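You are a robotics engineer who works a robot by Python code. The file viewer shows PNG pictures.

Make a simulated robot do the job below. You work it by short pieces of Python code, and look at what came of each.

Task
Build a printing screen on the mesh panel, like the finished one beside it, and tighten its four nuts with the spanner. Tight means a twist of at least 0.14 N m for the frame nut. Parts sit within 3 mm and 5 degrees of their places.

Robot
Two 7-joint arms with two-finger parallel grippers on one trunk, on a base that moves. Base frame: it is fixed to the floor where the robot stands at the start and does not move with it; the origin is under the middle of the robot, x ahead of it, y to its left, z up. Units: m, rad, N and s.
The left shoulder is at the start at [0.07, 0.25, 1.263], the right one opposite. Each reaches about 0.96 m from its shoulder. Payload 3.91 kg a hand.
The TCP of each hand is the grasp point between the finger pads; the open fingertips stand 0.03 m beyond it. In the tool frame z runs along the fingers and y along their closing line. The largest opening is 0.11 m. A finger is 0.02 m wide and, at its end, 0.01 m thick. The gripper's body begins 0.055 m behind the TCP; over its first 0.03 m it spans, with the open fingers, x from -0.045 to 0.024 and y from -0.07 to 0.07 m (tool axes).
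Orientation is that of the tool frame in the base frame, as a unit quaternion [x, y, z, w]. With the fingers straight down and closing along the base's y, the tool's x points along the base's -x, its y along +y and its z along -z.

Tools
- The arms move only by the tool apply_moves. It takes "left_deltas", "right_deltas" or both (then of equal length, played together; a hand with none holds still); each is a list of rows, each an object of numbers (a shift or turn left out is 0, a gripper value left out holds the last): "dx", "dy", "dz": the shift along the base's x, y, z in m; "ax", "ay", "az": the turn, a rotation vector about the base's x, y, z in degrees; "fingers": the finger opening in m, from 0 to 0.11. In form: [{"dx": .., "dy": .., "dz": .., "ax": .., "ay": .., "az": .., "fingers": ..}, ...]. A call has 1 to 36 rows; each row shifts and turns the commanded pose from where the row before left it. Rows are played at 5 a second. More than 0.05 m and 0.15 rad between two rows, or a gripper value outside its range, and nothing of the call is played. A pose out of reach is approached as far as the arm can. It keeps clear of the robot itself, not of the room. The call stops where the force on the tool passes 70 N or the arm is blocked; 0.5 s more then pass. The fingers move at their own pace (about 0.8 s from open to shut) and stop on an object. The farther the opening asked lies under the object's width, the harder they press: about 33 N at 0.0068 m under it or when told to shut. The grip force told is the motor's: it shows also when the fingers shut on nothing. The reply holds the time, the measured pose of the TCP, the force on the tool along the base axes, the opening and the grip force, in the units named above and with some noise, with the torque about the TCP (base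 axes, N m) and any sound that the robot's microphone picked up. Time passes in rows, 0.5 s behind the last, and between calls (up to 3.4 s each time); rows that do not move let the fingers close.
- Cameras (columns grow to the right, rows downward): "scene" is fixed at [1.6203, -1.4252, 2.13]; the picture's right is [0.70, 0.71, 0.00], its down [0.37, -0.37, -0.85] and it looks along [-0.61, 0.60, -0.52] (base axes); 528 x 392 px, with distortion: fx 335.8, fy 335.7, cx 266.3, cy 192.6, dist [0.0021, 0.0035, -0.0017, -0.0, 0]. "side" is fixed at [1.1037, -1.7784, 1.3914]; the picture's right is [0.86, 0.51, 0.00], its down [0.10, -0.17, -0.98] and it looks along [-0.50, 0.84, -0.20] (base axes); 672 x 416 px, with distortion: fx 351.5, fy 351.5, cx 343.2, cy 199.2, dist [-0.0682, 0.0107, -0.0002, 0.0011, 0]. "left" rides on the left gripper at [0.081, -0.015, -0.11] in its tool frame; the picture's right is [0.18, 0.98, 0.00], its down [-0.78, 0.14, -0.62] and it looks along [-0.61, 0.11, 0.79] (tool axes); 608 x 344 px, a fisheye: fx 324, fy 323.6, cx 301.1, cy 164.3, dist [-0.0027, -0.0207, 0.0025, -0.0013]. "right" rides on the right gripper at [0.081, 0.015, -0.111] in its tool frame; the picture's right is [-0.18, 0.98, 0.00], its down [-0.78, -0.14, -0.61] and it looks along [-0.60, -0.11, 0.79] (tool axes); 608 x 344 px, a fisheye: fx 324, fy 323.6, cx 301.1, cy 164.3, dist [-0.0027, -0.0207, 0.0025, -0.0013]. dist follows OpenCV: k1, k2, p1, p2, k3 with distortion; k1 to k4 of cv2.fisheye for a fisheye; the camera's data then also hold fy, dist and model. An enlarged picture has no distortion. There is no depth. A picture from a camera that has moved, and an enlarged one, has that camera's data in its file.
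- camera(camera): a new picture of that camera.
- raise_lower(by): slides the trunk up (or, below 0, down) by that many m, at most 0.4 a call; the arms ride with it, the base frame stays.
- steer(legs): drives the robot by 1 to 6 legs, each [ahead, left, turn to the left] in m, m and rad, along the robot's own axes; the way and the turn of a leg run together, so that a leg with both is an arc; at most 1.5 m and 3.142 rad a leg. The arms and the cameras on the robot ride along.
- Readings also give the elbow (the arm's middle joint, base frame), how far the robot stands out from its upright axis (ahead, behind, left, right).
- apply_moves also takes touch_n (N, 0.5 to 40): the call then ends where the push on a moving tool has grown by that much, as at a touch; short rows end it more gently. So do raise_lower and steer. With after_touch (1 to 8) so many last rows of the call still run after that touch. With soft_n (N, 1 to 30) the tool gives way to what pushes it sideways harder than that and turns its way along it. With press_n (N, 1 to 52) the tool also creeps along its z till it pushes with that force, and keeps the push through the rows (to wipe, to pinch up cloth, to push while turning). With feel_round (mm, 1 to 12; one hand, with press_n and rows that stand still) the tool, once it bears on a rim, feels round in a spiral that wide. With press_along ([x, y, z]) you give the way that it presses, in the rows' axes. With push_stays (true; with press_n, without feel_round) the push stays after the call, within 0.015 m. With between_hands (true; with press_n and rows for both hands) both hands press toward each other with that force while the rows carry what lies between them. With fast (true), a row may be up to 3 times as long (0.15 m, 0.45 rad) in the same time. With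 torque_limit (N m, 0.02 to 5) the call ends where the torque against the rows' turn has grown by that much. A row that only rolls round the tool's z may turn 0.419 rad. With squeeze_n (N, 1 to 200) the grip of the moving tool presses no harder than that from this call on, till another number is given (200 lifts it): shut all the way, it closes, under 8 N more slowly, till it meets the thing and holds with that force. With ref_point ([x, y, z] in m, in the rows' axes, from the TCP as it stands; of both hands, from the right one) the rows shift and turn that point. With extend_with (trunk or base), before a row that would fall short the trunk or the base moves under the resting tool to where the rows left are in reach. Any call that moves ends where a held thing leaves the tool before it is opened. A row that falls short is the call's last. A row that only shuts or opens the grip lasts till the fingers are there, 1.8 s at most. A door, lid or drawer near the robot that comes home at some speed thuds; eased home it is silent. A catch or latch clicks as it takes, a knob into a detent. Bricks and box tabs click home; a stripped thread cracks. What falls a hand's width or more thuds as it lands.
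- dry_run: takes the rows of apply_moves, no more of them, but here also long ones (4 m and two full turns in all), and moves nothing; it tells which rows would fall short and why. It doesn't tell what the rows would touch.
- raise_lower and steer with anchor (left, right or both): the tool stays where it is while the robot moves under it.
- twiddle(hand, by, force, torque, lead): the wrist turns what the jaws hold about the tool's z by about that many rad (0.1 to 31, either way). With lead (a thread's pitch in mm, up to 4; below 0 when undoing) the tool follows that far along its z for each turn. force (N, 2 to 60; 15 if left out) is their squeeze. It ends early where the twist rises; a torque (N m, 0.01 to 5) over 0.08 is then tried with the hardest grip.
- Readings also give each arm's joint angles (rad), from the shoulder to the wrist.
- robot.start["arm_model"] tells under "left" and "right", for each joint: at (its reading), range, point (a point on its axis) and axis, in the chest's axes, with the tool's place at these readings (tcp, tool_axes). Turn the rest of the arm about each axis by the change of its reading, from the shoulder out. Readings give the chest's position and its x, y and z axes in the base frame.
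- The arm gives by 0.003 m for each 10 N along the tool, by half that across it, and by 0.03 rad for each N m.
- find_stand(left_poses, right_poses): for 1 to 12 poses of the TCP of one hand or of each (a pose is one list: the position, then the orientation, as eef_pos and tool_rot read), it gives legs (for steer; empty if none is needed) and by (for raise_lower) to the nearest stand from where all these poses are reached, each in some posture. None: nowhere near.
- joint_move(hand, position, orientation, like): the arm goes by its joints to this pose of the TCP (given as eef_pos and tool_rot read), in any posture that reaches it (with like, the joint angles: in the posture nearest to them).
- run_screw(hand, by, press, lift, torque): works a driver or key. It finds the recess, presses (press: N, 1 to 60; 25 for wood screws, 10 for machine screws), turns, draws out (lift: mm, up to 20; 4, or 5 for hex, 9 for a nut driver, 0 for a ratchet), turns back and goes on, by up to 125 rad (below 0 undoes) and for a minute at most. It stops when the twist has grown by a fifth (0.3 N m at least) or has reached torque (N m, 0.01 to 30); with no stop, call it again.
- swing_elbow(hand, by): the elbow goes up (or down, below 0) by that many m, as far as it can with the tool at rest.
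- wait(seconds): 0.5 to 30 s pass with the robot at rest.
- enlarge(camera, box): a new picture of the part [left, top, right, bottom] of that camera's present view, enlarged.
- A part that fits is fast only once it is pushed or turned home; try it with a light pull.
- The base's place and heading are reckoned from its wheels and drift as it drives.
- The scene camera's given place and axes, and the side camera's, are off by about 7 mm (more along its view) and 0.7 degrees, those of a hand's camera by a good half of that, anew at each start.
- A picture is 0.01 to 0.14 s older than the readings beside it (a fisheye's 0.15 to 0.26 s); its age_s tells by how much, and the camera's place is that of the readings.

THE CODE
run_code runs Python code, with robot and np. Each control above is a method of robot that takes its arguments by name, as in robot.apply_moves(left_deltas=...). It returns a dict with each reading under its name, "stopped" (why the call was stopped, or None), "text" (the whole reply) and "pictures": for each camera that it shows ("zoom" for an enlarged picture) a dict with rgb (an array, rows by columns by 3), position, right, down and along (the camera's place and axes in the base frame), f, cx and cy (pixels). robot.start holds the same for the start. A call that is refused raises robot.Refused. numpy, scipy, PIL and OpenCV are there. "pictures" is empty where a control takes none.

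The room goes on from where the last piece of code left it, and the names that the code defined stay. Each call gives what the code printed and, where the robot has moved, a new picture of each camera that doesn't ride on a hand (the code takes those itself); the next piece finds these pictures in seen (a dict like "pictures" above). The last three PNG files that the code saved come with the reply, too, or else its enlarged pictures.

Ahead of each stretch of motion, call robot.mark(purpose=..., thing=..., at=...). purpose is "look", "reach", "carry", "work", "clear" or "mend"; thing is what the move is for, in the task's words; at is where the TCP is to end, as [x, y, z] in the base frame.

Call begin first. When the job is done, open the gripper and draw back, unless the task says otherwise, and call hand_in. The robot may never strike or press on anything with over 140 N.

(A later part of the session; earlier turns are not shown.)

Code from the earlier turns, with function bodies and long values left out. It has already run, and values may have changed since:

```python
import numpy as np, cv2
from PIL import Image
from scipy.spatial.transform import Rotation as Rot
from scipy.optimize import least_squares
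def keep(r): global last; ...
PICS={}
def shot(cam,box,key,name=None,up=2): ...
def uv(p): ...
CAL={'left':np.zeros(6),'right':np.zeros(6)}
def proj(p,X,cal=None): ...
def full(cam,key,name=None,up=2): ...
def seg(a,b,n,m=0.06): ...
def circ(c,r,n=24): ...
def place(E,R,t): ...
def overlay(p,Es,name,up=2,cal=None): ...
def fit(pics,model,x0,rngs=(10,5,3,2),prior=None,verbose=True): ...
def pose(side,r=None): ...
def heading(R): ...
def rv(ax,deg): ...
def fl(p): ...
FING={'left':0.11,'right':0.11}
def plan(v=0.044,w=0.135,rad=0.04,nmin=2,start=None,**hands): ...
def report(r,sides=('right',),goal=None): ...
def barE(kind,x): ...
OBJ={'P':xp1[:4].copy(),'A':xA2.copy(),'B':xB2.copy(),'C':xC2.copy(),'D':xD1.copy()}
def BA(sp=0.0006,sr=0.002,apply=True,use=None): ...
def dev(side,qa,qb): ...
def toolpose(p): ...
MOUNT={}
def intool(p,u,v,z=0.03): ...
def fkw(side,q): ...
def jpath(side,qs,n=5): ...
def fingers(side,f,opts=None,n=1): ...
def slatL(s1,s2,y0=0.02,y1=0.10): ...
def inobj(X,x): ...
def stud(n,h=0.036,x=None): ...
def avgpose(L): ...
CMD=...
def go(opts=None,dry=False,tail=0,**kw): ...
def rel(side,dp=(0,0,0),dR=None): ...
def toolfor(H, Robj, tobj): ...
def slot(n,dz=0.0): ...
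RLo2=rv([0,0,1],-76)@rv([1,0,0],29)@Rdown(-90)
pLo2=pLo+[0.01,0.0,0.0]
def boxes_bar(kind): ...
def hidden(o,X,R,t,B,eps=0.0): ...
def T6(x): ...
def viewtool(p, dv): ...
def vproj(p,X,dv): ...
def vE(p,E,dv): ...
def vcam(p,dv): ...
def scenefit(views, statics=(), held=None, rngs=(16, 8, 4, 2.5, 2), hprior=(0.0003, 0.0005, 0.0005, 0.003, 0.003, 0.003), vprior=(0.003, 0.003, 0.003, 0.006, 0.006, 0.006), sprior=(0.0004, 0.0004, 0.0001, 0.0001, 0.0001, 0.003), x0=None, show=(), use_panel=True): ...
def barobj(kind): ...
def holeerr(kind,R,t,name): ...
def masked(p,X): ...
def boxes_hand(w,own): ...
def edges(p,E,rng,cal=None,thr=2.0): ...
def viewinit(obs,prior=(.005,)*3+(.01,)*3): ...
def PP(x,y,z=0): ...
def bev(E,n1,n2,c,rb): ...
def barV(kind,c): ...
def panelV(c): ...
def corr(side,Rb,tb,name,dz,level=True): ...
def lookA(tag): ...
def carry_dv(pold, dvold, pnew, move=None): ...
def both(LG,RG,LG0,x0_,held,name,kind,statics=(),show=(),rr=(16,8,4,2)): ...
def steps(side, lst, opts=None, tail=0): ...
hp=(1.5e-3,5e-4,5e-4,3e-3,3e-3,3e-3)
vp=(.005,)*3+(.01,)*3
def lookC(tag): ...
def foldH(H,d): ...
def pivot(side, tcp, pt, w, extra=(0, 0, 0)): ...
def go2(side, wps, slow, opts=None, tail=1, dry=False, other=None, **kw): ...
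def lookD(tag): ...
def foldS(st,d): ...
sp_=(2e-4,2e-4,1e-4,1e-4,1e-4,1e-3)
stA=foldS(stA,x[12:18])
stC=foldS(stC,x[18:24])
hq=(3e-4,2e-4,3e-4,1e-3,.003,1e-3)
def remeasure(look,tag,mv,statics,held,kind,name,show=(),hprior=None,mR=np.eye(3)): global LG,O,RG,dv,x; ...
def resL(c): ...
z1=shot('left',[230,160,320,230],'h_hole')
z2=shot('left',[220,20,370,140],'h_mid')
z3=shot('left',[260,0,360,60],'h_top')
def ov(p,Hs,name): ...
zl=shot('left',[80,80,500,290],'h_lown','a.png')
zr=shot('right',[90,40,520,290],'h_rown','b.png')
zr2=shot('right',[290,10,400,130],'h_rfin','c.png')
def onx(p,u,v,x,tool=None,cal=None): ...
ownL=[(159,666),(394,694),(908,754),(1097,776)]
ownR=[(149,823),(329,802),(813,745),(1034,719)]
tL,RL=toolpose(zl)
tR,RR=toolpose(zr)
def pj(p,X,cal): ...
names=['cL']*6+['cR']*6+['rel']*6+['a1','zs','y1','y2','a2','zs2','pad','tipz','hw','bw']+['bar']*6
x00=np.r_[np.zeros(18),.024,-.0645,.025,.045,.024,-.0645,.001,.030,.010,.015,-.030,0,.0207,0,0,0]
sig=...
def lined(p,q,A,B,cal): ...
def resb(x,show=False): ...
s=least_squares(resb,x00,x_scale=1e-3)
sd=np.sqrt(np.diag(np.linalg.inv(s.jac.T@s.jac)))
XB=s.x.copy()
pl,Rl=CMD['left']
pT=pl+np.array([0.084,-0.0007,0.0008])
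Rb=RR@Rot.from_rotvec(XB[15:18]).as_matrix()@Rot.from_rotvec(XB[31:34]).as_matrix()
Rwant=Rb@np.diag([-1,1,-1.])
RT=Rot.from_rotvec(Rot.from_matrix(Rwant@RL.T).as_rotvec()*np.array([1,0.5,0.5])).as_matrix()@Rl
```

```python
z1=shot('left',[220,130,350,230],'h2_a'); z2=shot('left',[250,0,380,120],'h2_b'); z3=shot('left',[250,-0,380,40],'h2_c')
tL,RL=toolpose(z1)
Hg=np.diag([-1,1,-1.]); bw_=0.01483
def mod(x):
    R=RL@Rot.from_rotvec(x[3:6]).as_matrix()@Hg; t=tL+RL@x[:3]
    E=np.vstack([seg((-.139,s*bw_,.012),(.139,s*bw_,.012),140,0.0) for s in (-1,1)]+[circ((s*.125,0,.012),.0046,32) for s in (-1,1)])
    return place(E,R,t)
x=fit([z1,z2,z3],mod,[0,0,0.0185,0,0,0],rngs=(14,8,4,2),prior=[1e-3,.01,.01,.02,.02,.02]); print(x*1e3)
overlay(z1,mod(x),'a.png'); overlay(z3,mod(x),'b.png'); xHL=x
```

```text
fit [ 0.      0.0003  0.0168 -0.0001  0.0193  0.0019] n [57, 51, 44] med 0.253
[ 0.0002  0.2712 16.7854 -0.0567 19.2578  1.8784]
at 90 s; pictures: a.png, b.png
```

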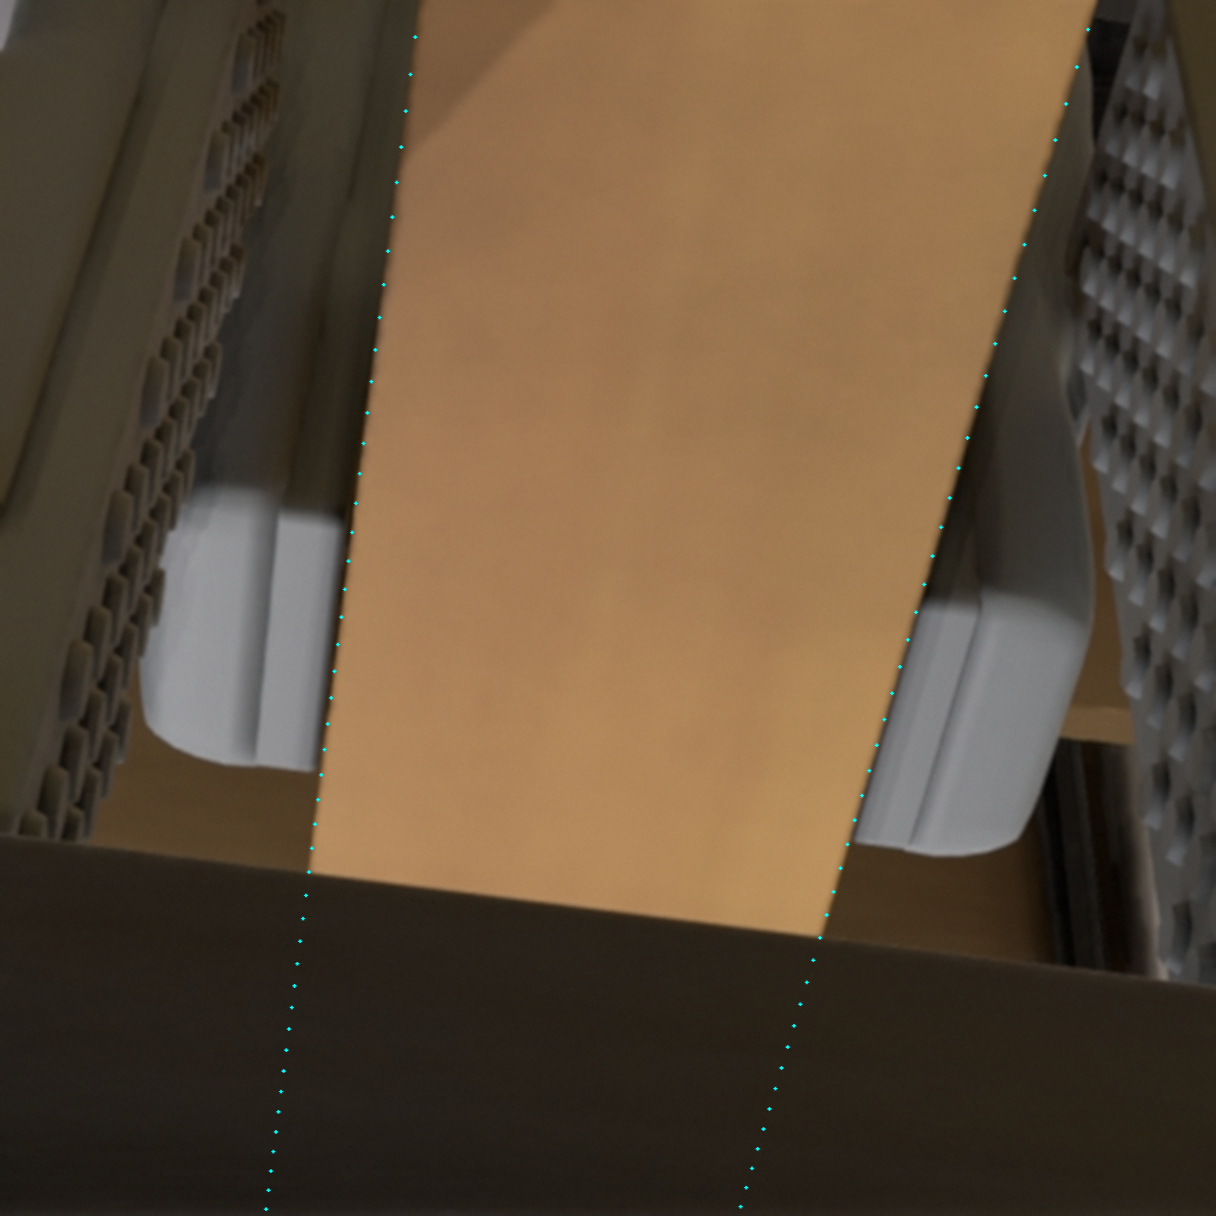

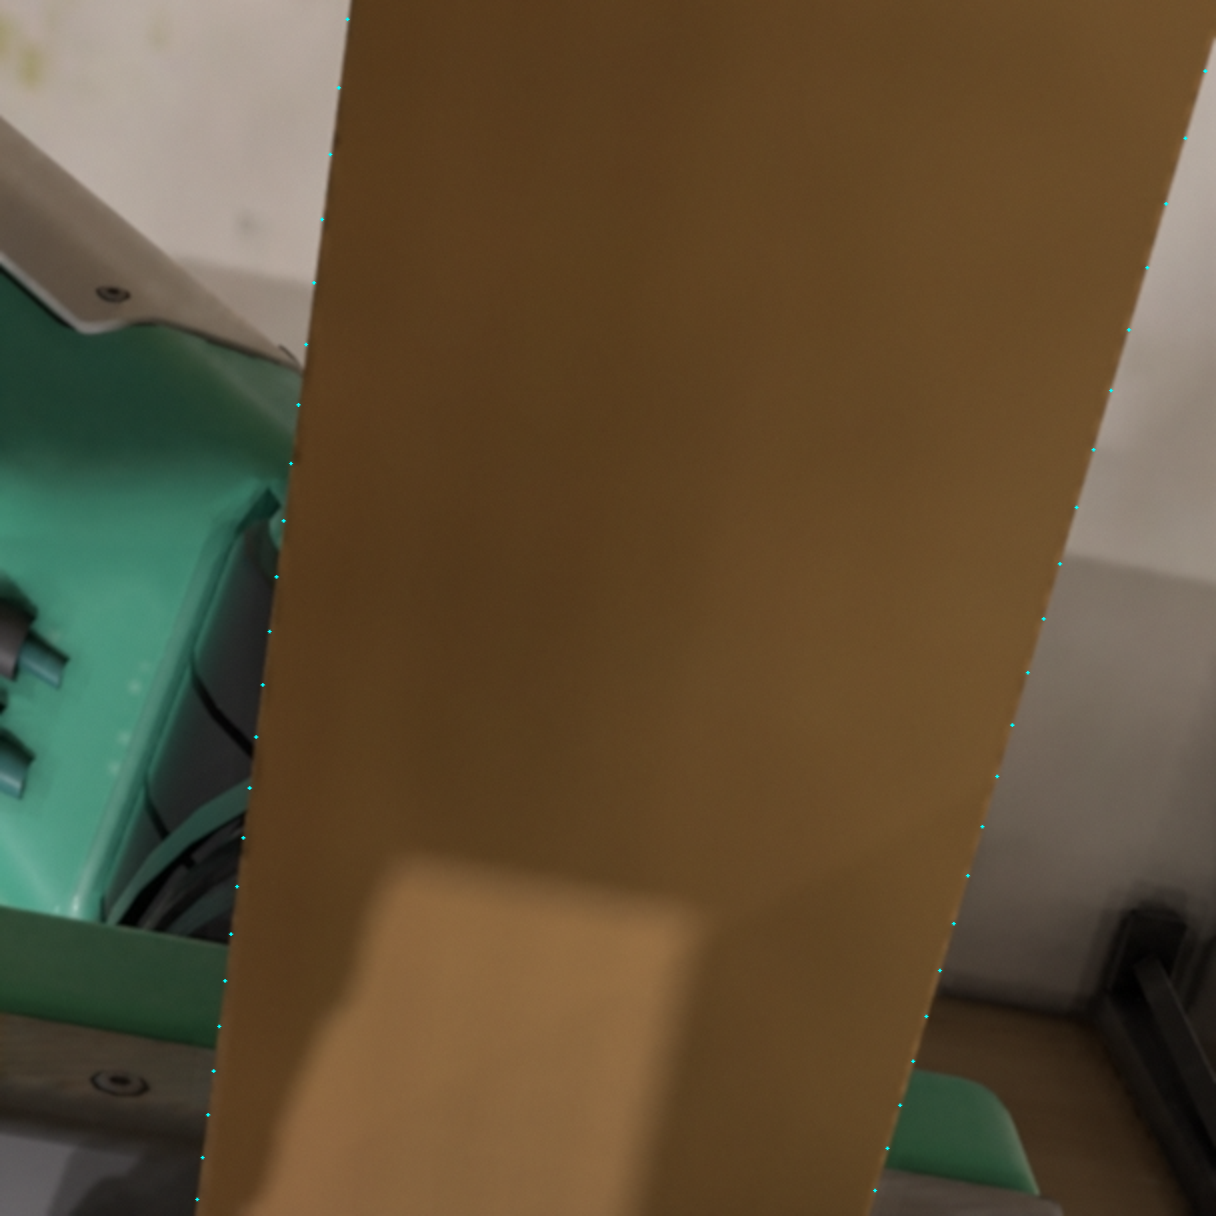

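```python
fingers('left',0.0,n=3)
print(last['right_contact_force'],last['right_torque'],last['right_width'])
print(RLo2,pLo2)
Mx=np.diag([-1,1,1.]); My=np.diag([1,-1,1.])
RRo=Mx@RLo2@My; pRo=np.array([1.052,0.0,1.05]); print(RRo,np.linalg.det(RRo))
def camview(side,p,R,X):
    Rm,tm=MOUNT[side]; Y=(np.atleast_2d(X)-(p+R@tm))@(R@Rm); rr=np.hypot(Y[:,0],Y[:,1]); t=np.arctan2(rr,Y[:,2])
    return np.c_[301+324*t*Y[:,0]/rr,164+324*t*Y[:,1]/rr,np.linalg.norm(Y,axis=1)]
SS=np.array([stud(n,0.037) for n in ('NL','NR','FL','FR')]) if True else None
print(SS); print(camview('right',pRo,RRo,SS), pRo+RRo@MOUNT['right'][1])
```

```text
left [0.7326 0.0787 1.086 ] hd 48.44 zax [1.     0.001  0.0034] F [-0.1  1.9  0.6] T [ 0.01  0.02 -0.02] w 0.0292 g 32.7  
   q [0.452, 0.258, -0.447, 1.81, 1.751, -1.089, -0.995] elb [ 0.376  -0.2127  0.9219]
  t 90.7 chest z 1.2642 {'stopped': None, 'left_mean force': [-0.41, 0.83, 0.0], 'right_mean force': [0.22, -1.48, -0.7], "left joints allow a turn about the tool's z of": [1.92, -4.712]}
[0.4, -1.7, 0.3] [-0.06, -0.06, 0.07] 0.0293
[[-0.8486 -0.2419  0.4704]
 [-0.2116  0.9703  0.1173]
 [-0.4848 -0.     -0.8746]] [0.46 0.   1.05]
[[ 0.8486 -0.2419 -0.4704]
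 [-0.2116 -0.9703  0.1173]
 [-0.4848  0.     -0.8746]] 1.0
[[ 0.6306 -0.024   0.8896]
 [ 0.8806 -0.0252  0.8896]
 [ 0.6315  0.166   0.8896]
 [ 0.8815  0.1648  0.8896]]
[[398.4691 155.7312   0.5816]
 [370.0866  74.1649   0.3624]
 [299.8796 179.1033   0.6175]
 [223.4272 120.7388   0.4176]] [ 1.1693 -0.0447  1.1078]
at 91 s; pictures: scene, side
```

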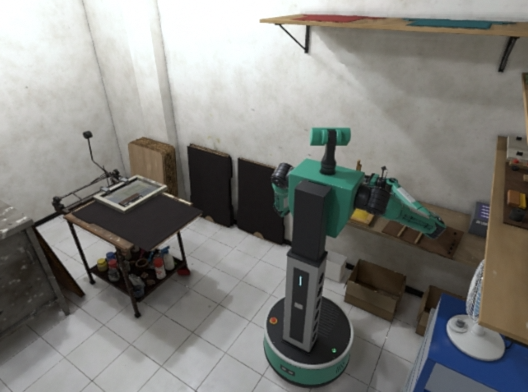

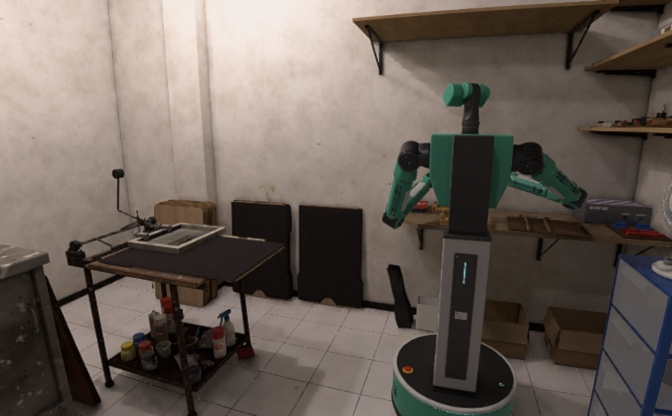

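```python
print(hp,hq,vp,sp_)
pr,Rr=CMD['right']
RRo=rv([0,0,1],-8)@rv([0,1,0],-22)@Rr; pRo=np.array([0.995,0.075,0.995]); print(RRo)
print(camview('right',pRo,RRo,SS), pRo+RRo@MOUNT['right'][1])
HBl=(Hg.copy(),np.array([0.0,0.0,0.0175]))
pB,RB_=toolfor(HBl,*slot('B',0.062)); print(pB,heading(RB_))
go(right=[(pr+[0.05,0,0],Rr,0.046),(pRo,RRo,0.046)],dry=True)
go(left=[(pB+[-0.008,-0.008,0],RB_)],dry=True)
```

```text
(0.0015, 0.0005, 0.0005, 0.003, 0.003, 0.003) (0.0003, 0.0002, 0.0003, 0.001, 0.003, 0.001) (0.005, 0.005, 0.005, 0.01, 0.01, 0.01) (0.0002, 0.0002, 0.0001, 0.0001, 0.0001, 0.001)
[[-0.371   0.1392 -0.9182]
 [ 0.0521  0.9903  0.129 ]
 [ 0.9272 -0.     -0.3746]]
[[196.8399   7.3243   0.5022]
 [191.4304 141.6039   0.3095]
 [322.3566 -28.1822   0.4981]
 [389.3964  87.7107   0.3028]] [1.069  0.0798 1.1117]
[0.7565 0.1654 0.9441] 179.7410689327375
9 rows every row is in reach
15 rows every row is in reach
at 91 s; pictures: scene, side
```

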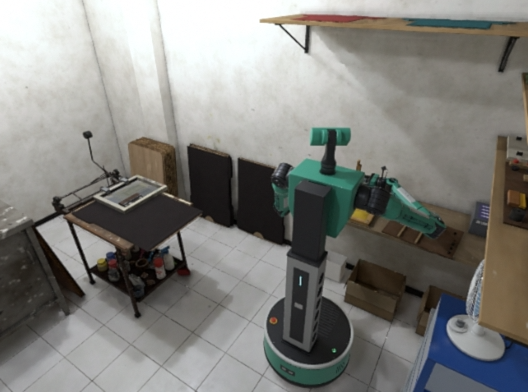

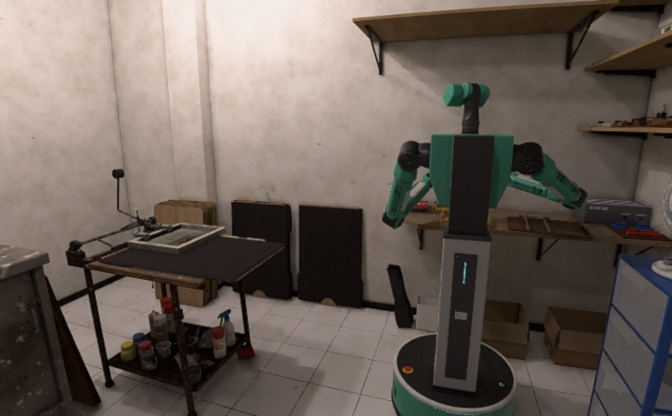

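```python
RRo=rv([0,0,1],-8)@rv([0,1,0],-20)@Rr
def gox(pre=None,opts=None,tail=0,delay=None,**kw):
    # like go, with leading rows (per hand) and a delayed start for a hand
    for s,rw in (pre or {}).items():
        for r_ in rw:
            if 'fingers' in r_: FING[s]=r_['fingers']
    rows,goal=plan(start=CMD,**kw)
    for s,rw in (pre or {}).items(): rows[s+'_deltas']=list(rw)+rows.get(s+'_deltas',[])
    for s,n in (delay or {}).items(): rows[s+'_deltas']=[{} for _ in range(n)]+rows[s+'_deltas']
    n=max(len(v) for v in rows.values())+tail
    for k in rows: rows[k]=rows[k]+[{} for _ in range(n-len(rows[k]))]
    r=keep(robot.apply_moves(**rows,**(opts or {})))
    for s in goal:
        FING[s]=goal[s][2]; off=np.linalg.norm(pose(s)[0]-goal[s][0])
        CMD[s]=goal[s][:2] if (r['stopped'] is None and off<0.006) else pose(s)
    report(r,tuple(goal),goal); return r
print(uv(last['right_elbow']))
robot.mark(purpose='clear',thing='back long bar, let go by the right hand',at=fl(pRo))
gox(pre={'right':[{'fingers':0.046}]},right=[(pr+[0.06,0,0],Rr,0.046),(pRo,RRo,0.046)],tail=1)
print(last['left_width'],last['left_contact_force'])
full('left','h3_l','a.png'); full('right','h3_r','b.png')
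```

```text
[ 1.235  -0.1624  1.0672]
right [0.9933 0.0737 0.9966] hd 172.37 zax [-0.9312  0.1295 -0.3407] F [ 0.1 -0.2 -0.8] T [-0.02 -0.01 -0.02] w 0.0461 g 0.0  err mm [-1.6961 -1.2714  1.6   ] deg [0.1017 0.0678 0.1178] 
   q [0.618, 1.178, -0.911, 1.77, -0.675, 0.892, -1.52] elb [ 1.3342 -0.2788  1.1332]
  t 94.2 chest z 1.2637 {'stopped': None, "right joints allow a turn about the tool's z of": [5.236, -1.745]}
0.0292 [-0.7, 0.5, 0.7]
at 94 s; pictures: scene, side, a.png, b.png
```

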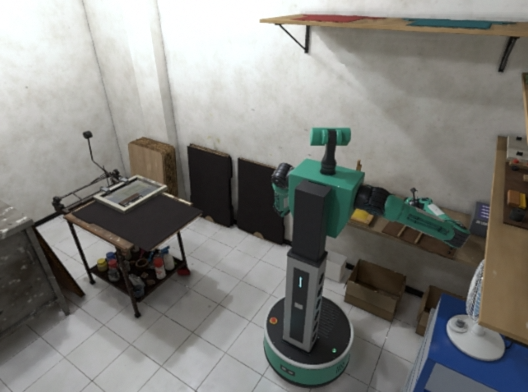

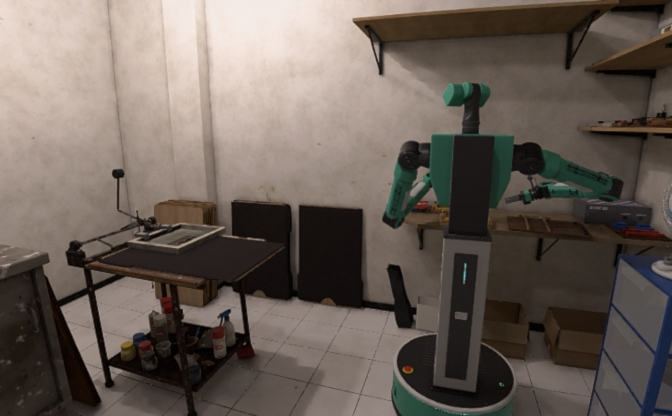

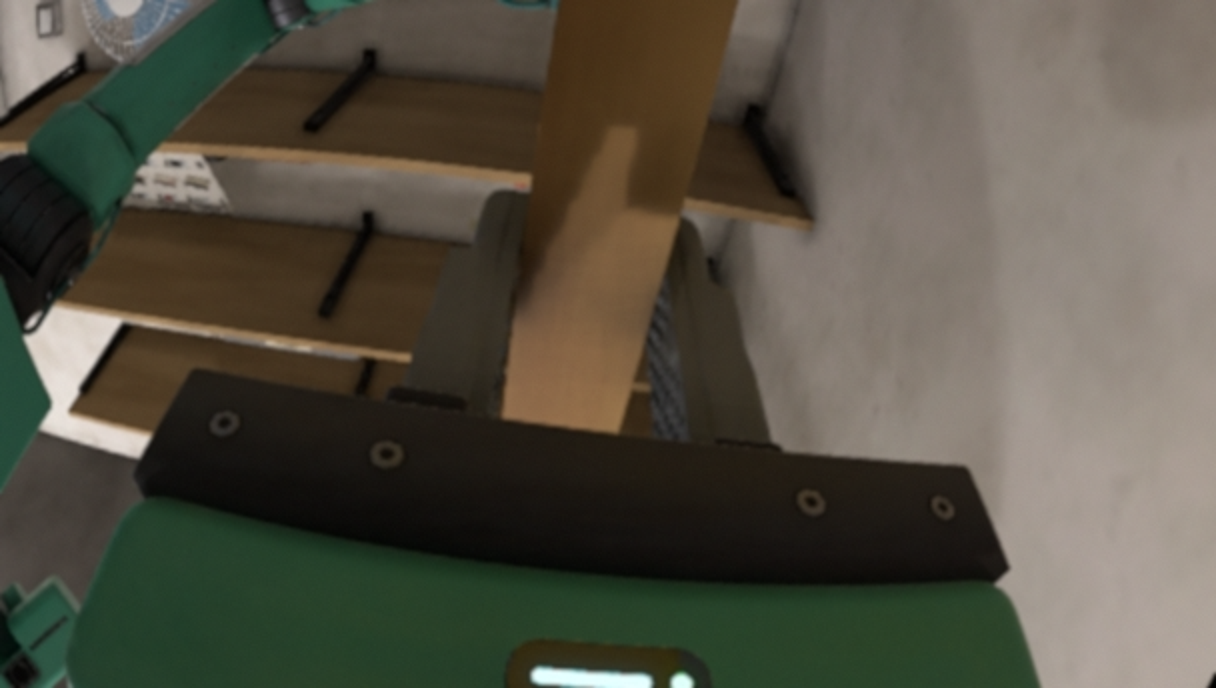

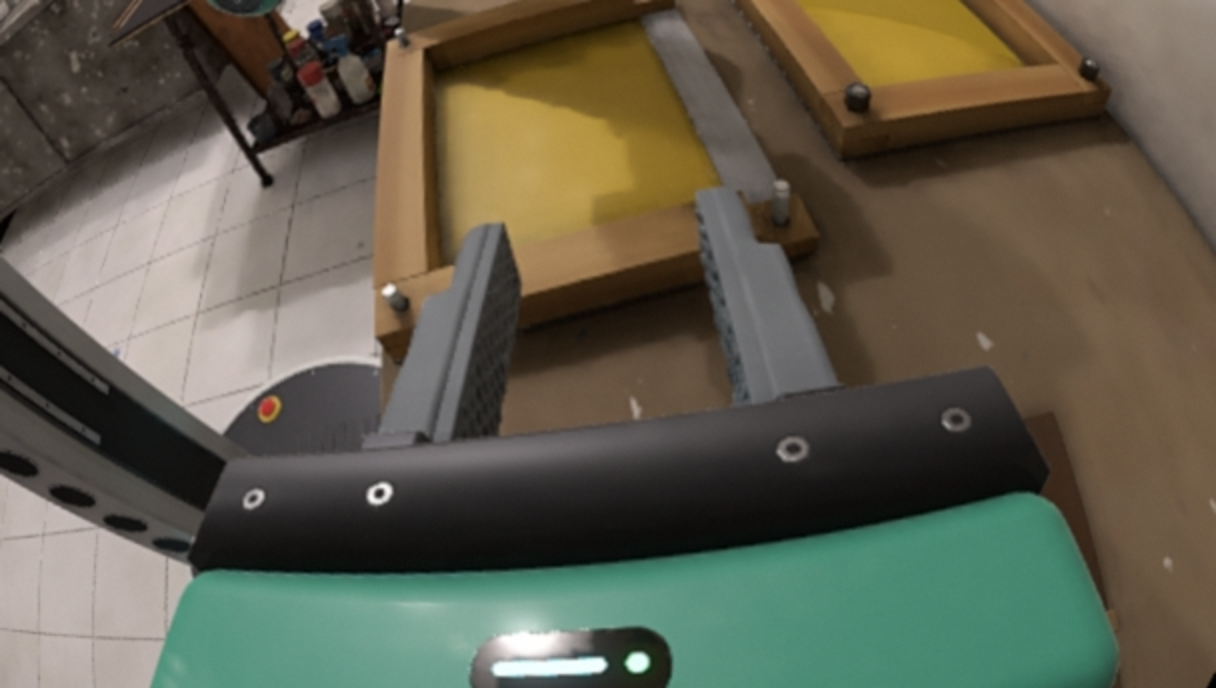

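```python
F=PICS['h3_r']
def atx(F,X,half,key,name=None):
    c=proj(F,np.array(X)); cy=float(np.clip(c[1],4,340)); cx=float(np.clip(c[0],half,608-half))
    hy=min(half,cy,344-cy); box=[int(cx-half),int(cy-hy),int(cx+half),int(cy+hy)]
    return shot(F['cam'],box,key,name)
rFR=atx(F,stud('FR',.03),32,'B0_FR','a.png'); rFL=atx(F,stud('FL',.03),45,'B0_FL','b.png'); rNR=atx(F,stud('NR',.03),32,'B0_NR'); rNL=atx(F,stud('NL',.03),32,'B0_NL')
rAll=shot('right',[170,0,430,190],'B0_all')
lend=shot('left',[190,0,500,8],'B0_lend','c.png')
print(stA[2:],stC[2:])
```

```text
(array([[ 1.    ,  0.0009, -0.    ],
       [-0.0009,  1.    ,  0.    ],
       [ 0.    , -0.    ,  1.    ]]), array([ 0.7556, -0.0248,  0.8643])) (array([[ 0.0036, -1.    , -0.    ],
       [ 1.    ,  0.0036, -0.    ],
       [ 0.    , -0.    ,  1.    ]]), array([0.6314, 0.0706, 0.8644]))
at 94 s; pictures: a.png, b.png, c.png
```

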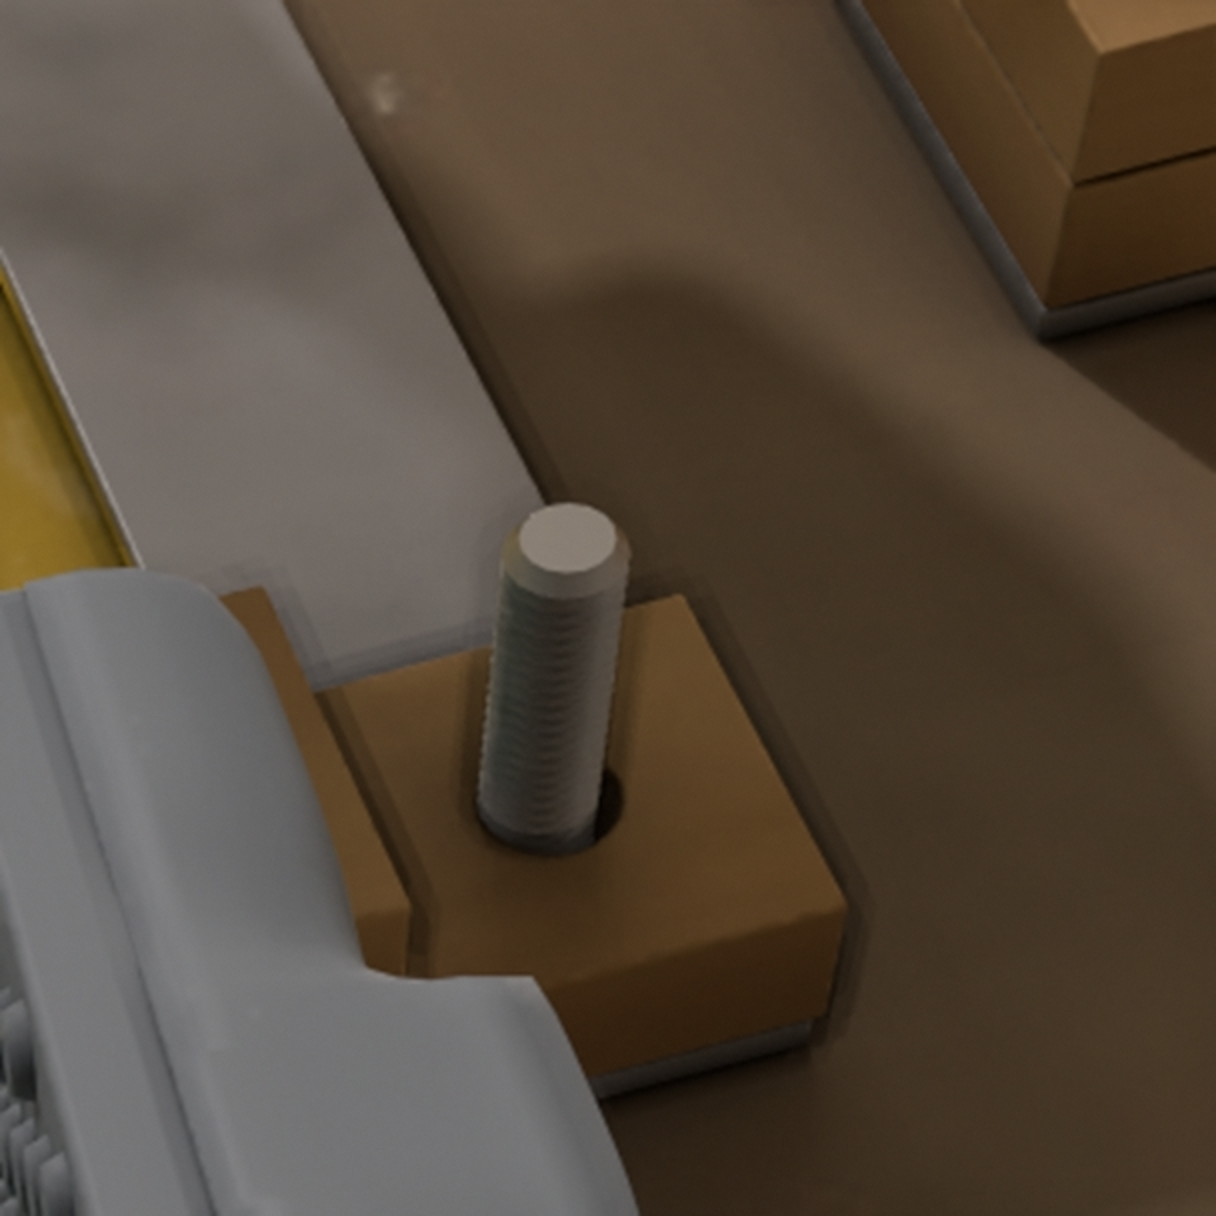

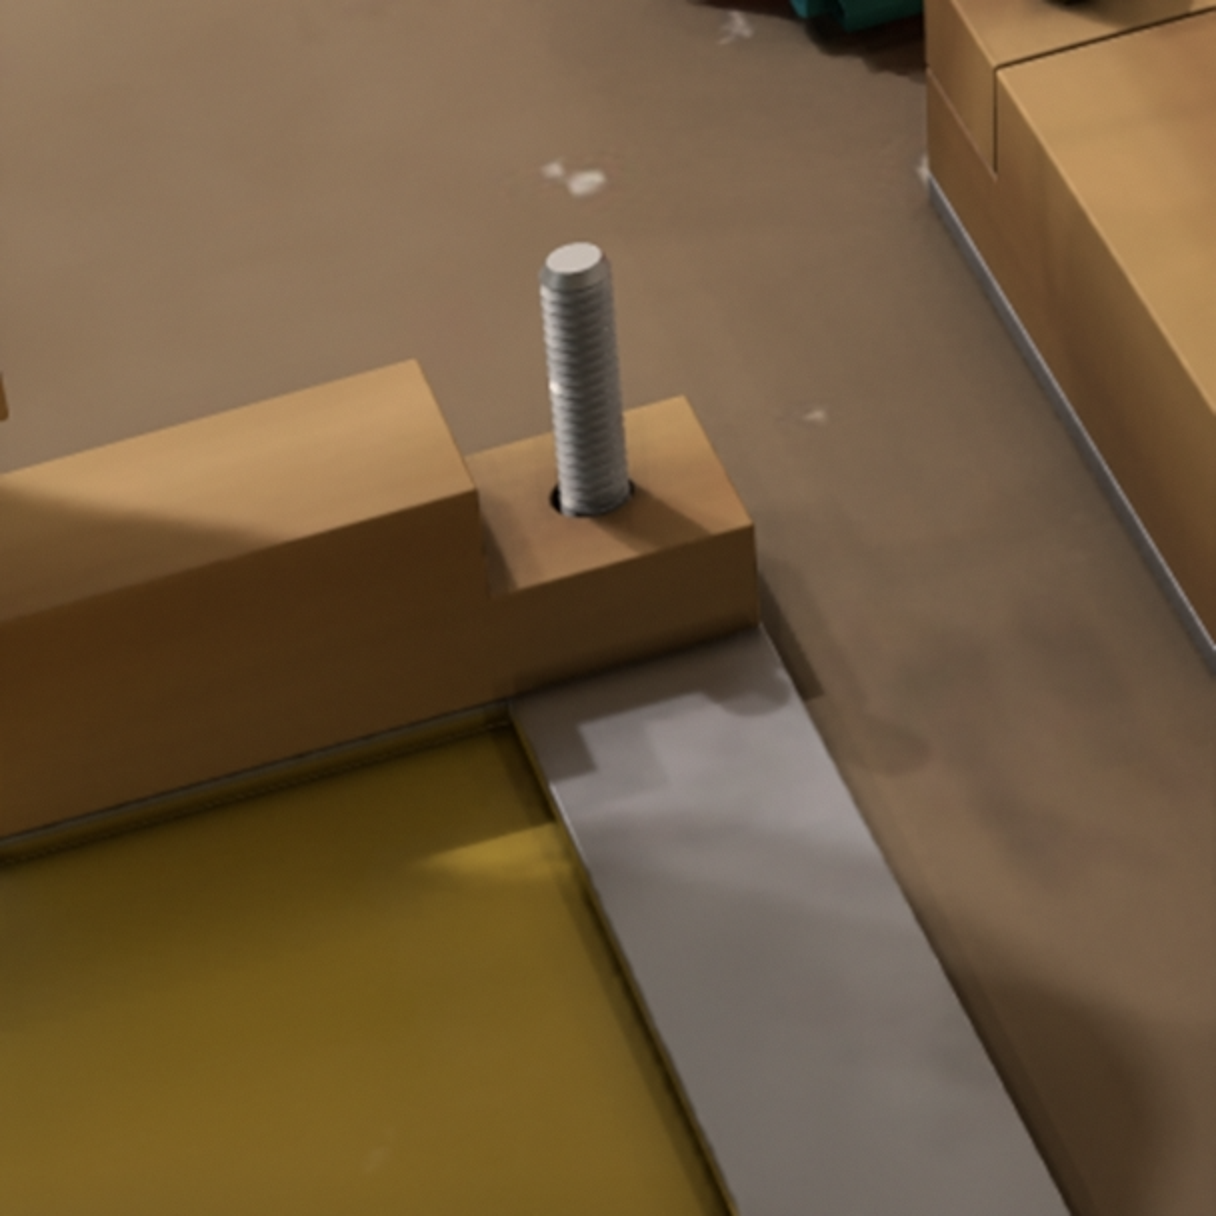

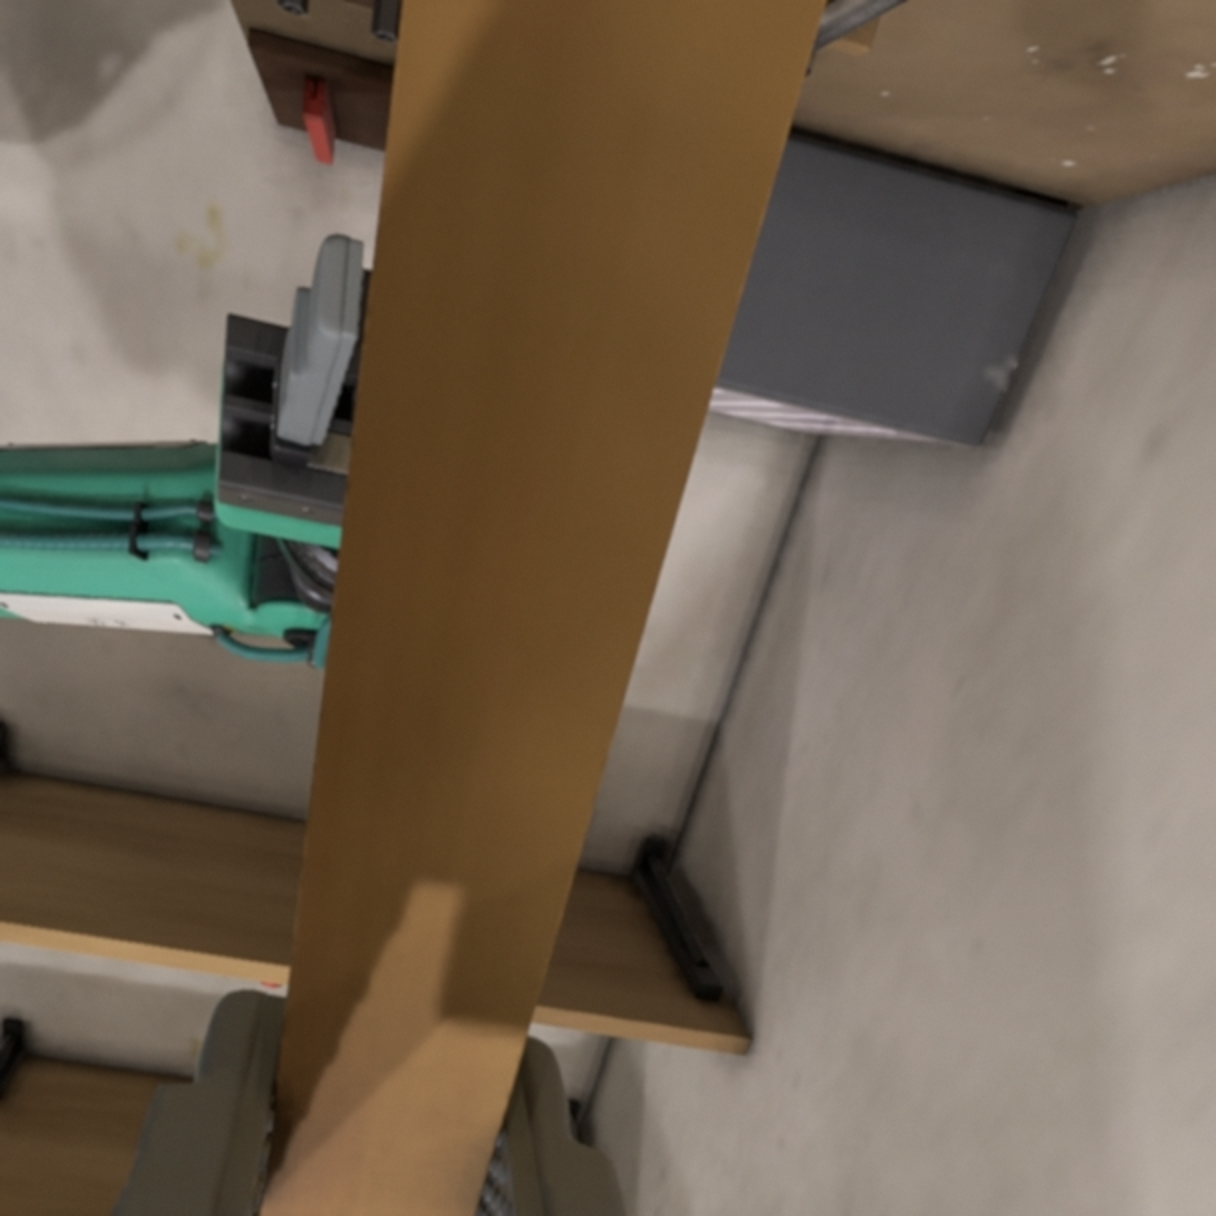

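```python
stD=(*barobj('sLU'),*slot('D'))
RG=[rFR,rFL,rNR,rNL,rAll]
dv0=viewinit([(rFR,stud('FR',.037),(567,538)),(rFL,stud('FL',.037),(574,258))])
x,dv,O=scenefit({'right':RG},[stA,stC,stD],x0=np.r_[dv0,np.zeros(18)],rngs=(16,8,4,2.5,2),vprior=vp,show=[rFR,rAll])
dvR=dv['right'].copy(); ST=[o for o in O[1:4]]
pB,RB_=toolfor(HBl,*slot('B',0.046)); off=np.array([-0.008,-0.008,0.016])
pl,Rl=CMD['left']
robot.mark(purpose='carry',thing='back long bar, turned over, onto the far studs',at=fl(toolfor(HBl,*slot('B',0))[0]))
mid=(np.array([0.742,0.125,1.06]),rv([0,1,0],55)@Rl)
go2('left',[mid,(pB+off+[0,0,0.0],RB_)],[(0.002,0.002,-0.005),(0.0015,0.0015,-0.004),(0.0015,0.0015,-0.004),(0.001,0.001,-0.003)],tail=2,w=0.12)
full('left','B1_l'); full('right','B1_r','a.png')
```

```text
init [ 0.98  0.4  -1.12 -0.23  1.52 -8.36] 0.06
right view mm/mrad [ 1.56 -0.43 -0.04  1.94 -0.82 -9.76] n 1457 med px 0.21 <1px 0.96
  obj d [-0.56 -0.14  0.05 -0.    0.01 -0.4 ] sd [0.18 0.05 0.09 0.1  0.1  0.27]
  obj d [-0.07  0.85 -0.05 -0.01  0.   -1.42] sd [0.04 0.11 0.06 0.1  0.1  0.69]
  obj d [-0.78 -0.34 -0.01  0.    0.   -1.68] sd [0.03 0.07 0.05 0.1  0.1  0.57]
left [0.756  0.163  0.9286] hd 179.71 zax [ 0.0003  0.002  -1.    ] F [-0.1  0.2  0.4] T [ 0.03 -0.01 -0.02] w 0.0292 g 32.6  err mm [ 1.4682 -0.3649  0.5196] deg [ 0.1135 -0.016  -0.0262] 
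   q [1.086, 0.106, -1.206, 1.292, 1.018, -1.698, -0.531] elb [ 0.4438 -0.0398  1.085 ]
  t 98.7 chest z 1.2638 {'stopped': None, 'left_mean force': [0.34, 0.0, 0.13], 'right_mean force': [-0.15, 0.23, -0.71], "left joints allow a turn about the tool's z of": [2.443, -4.014]}
at 99 s; pictures: scene, side, z1.png, z2.png, a.png
```

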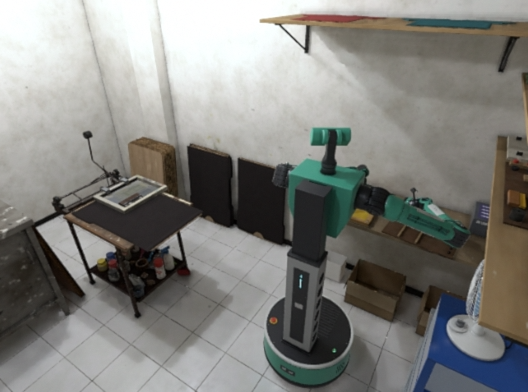

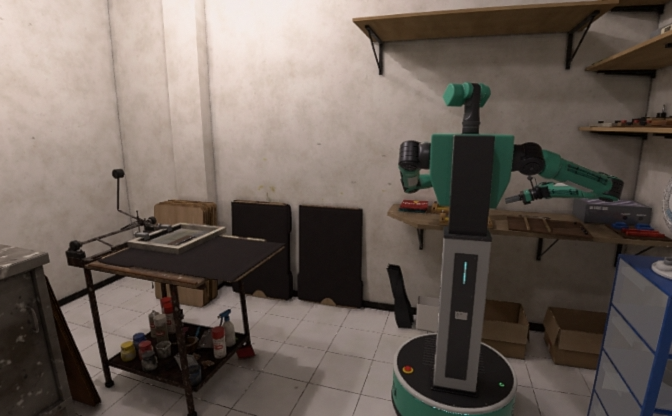

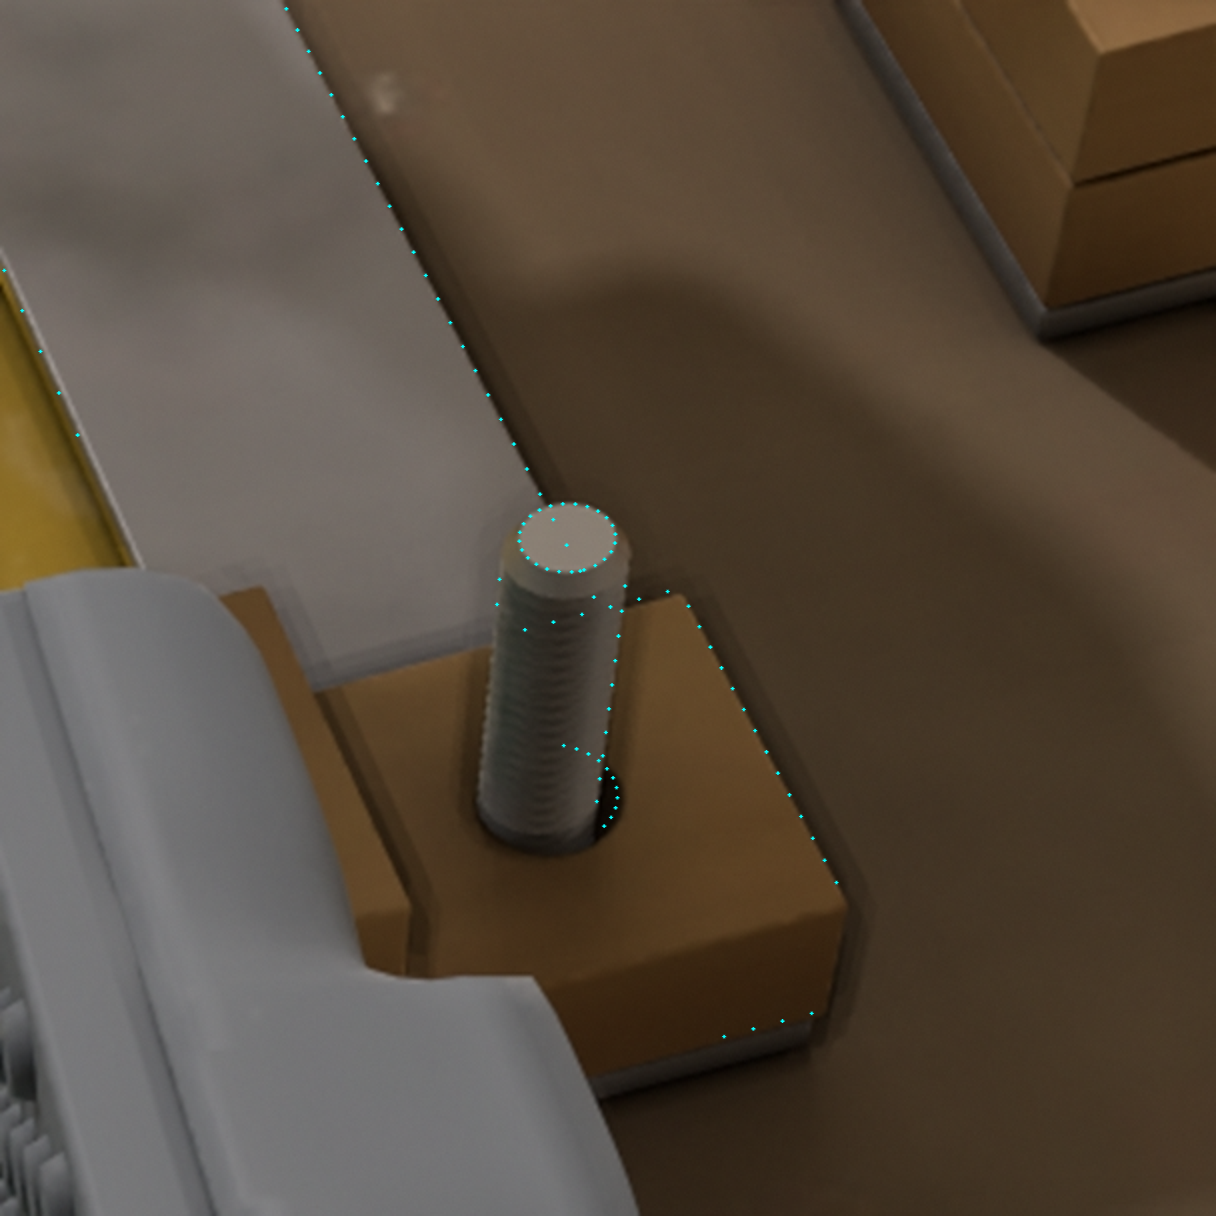

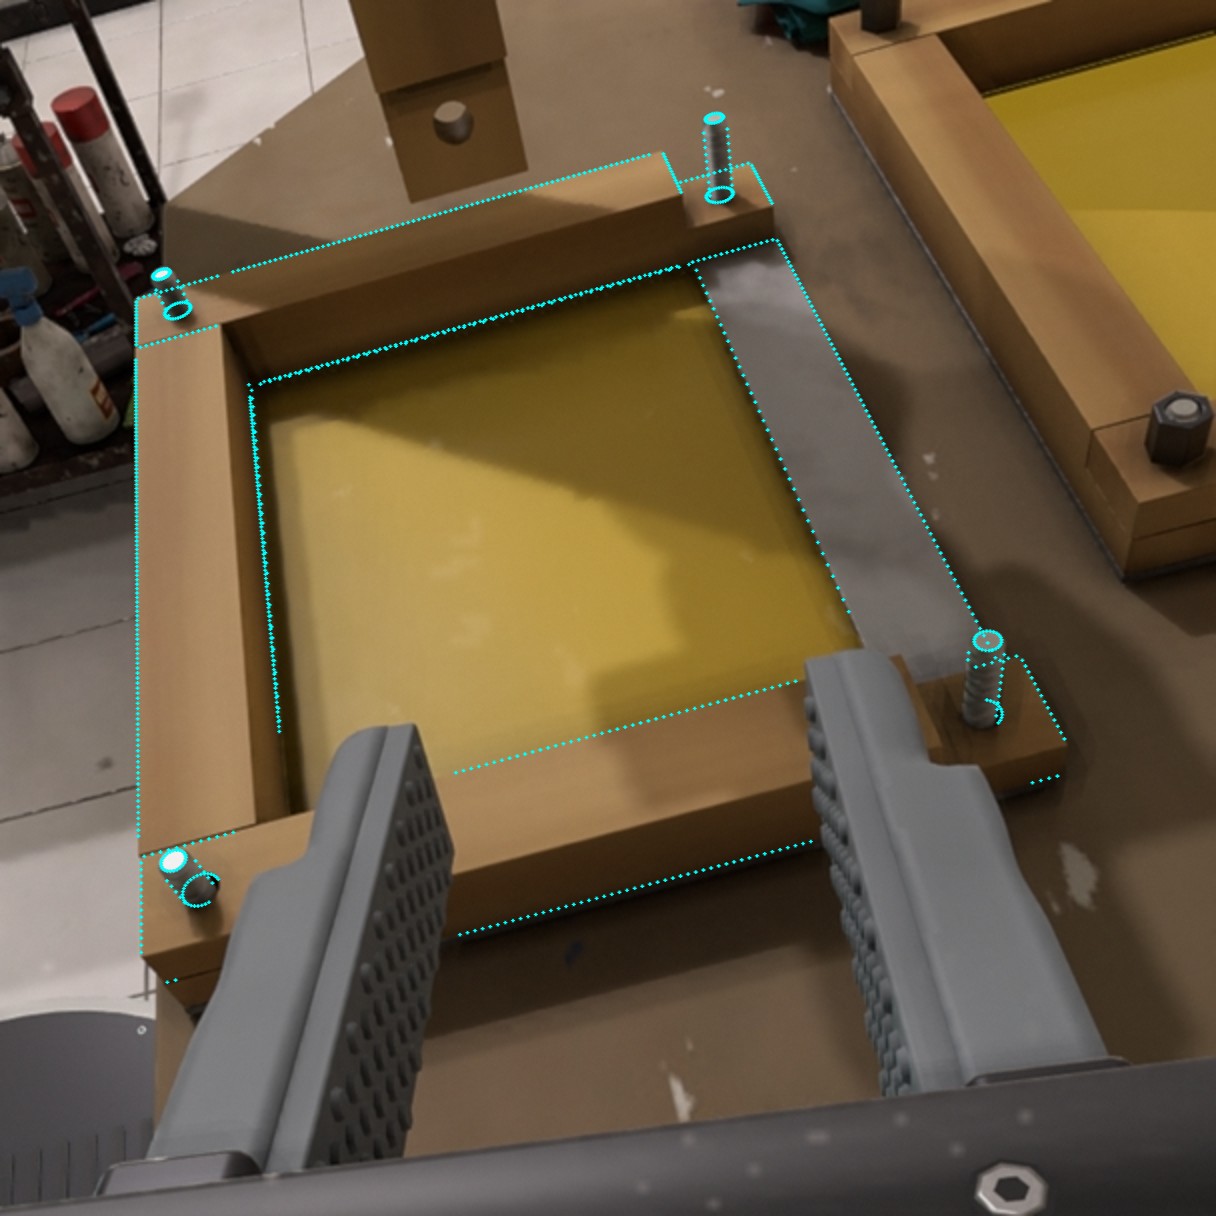

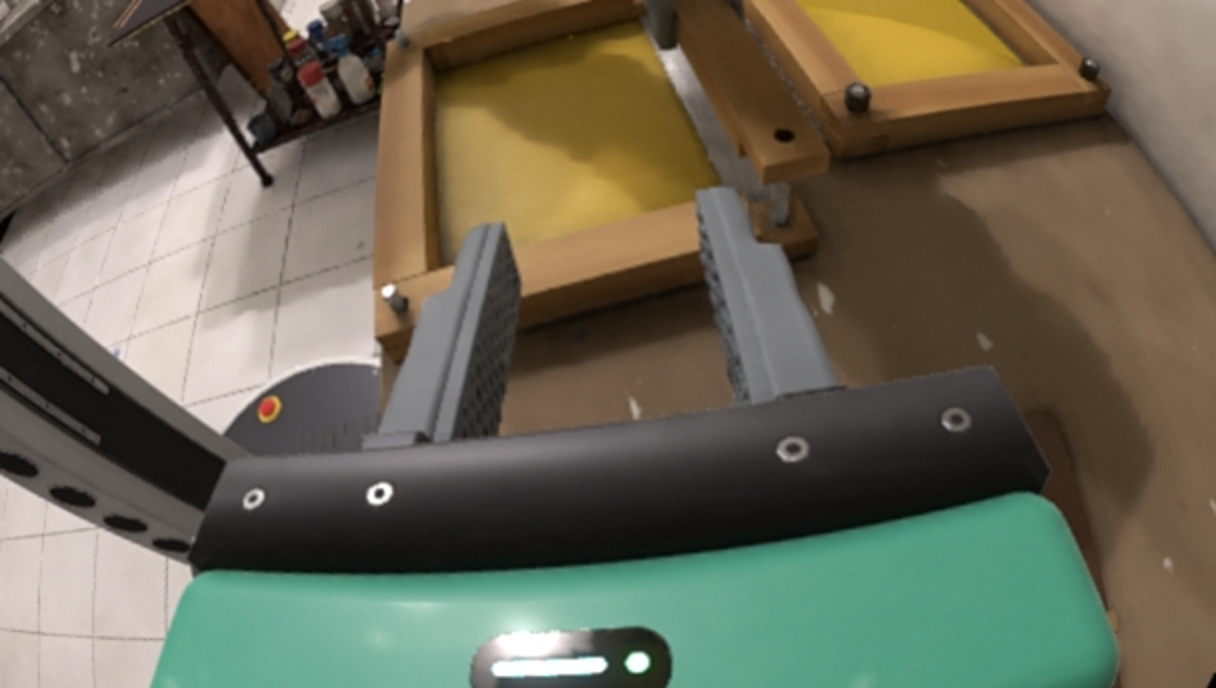

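```python
def lookB(tag,dz):
    FR_=full('right',tag+'_r'); FL_=full('left',tag+'_l','c.png')
    global F
    F=FR_; Rg=[atx(F,stud('FR',.024+dz*0.7),42,tag+'_FR'),atx(F,stud('FL',.024+dz*0.7),50,tag+'_FL'),atx(F,stud('NR',.03),32,tag+'_NR'),atx(F,stud('NL',.03),32,tag+'_NL'),shot('right',[170,0,430,190],tag+'_all')]
    F=FL_; Lg=[shot('left',[240,0,400,130],tag+'_l1'),shot('left',[250,120,350,220],tag+'_l2'),shot('left',[20,20,230,200],tag+'_l3'),shot('left',[380,20,600,220],tag+'_l4'),shot('left',[100,0,600,8],tag+'_l5'),shot('left',[40,0,600,200],tag+'_l6')]
    return Lg,Rg
LG,RG=lookB('B1',0.046)
save=lambda p,n:Image.fromarray(p['rgb']).resize((1216,1216),Image.BICUBIC).save(n)
save(RG[0],'a.png'); save(LG[4],'b.png')
```

```text
at 99 s; pictures: c.png, a.png, b.png
```

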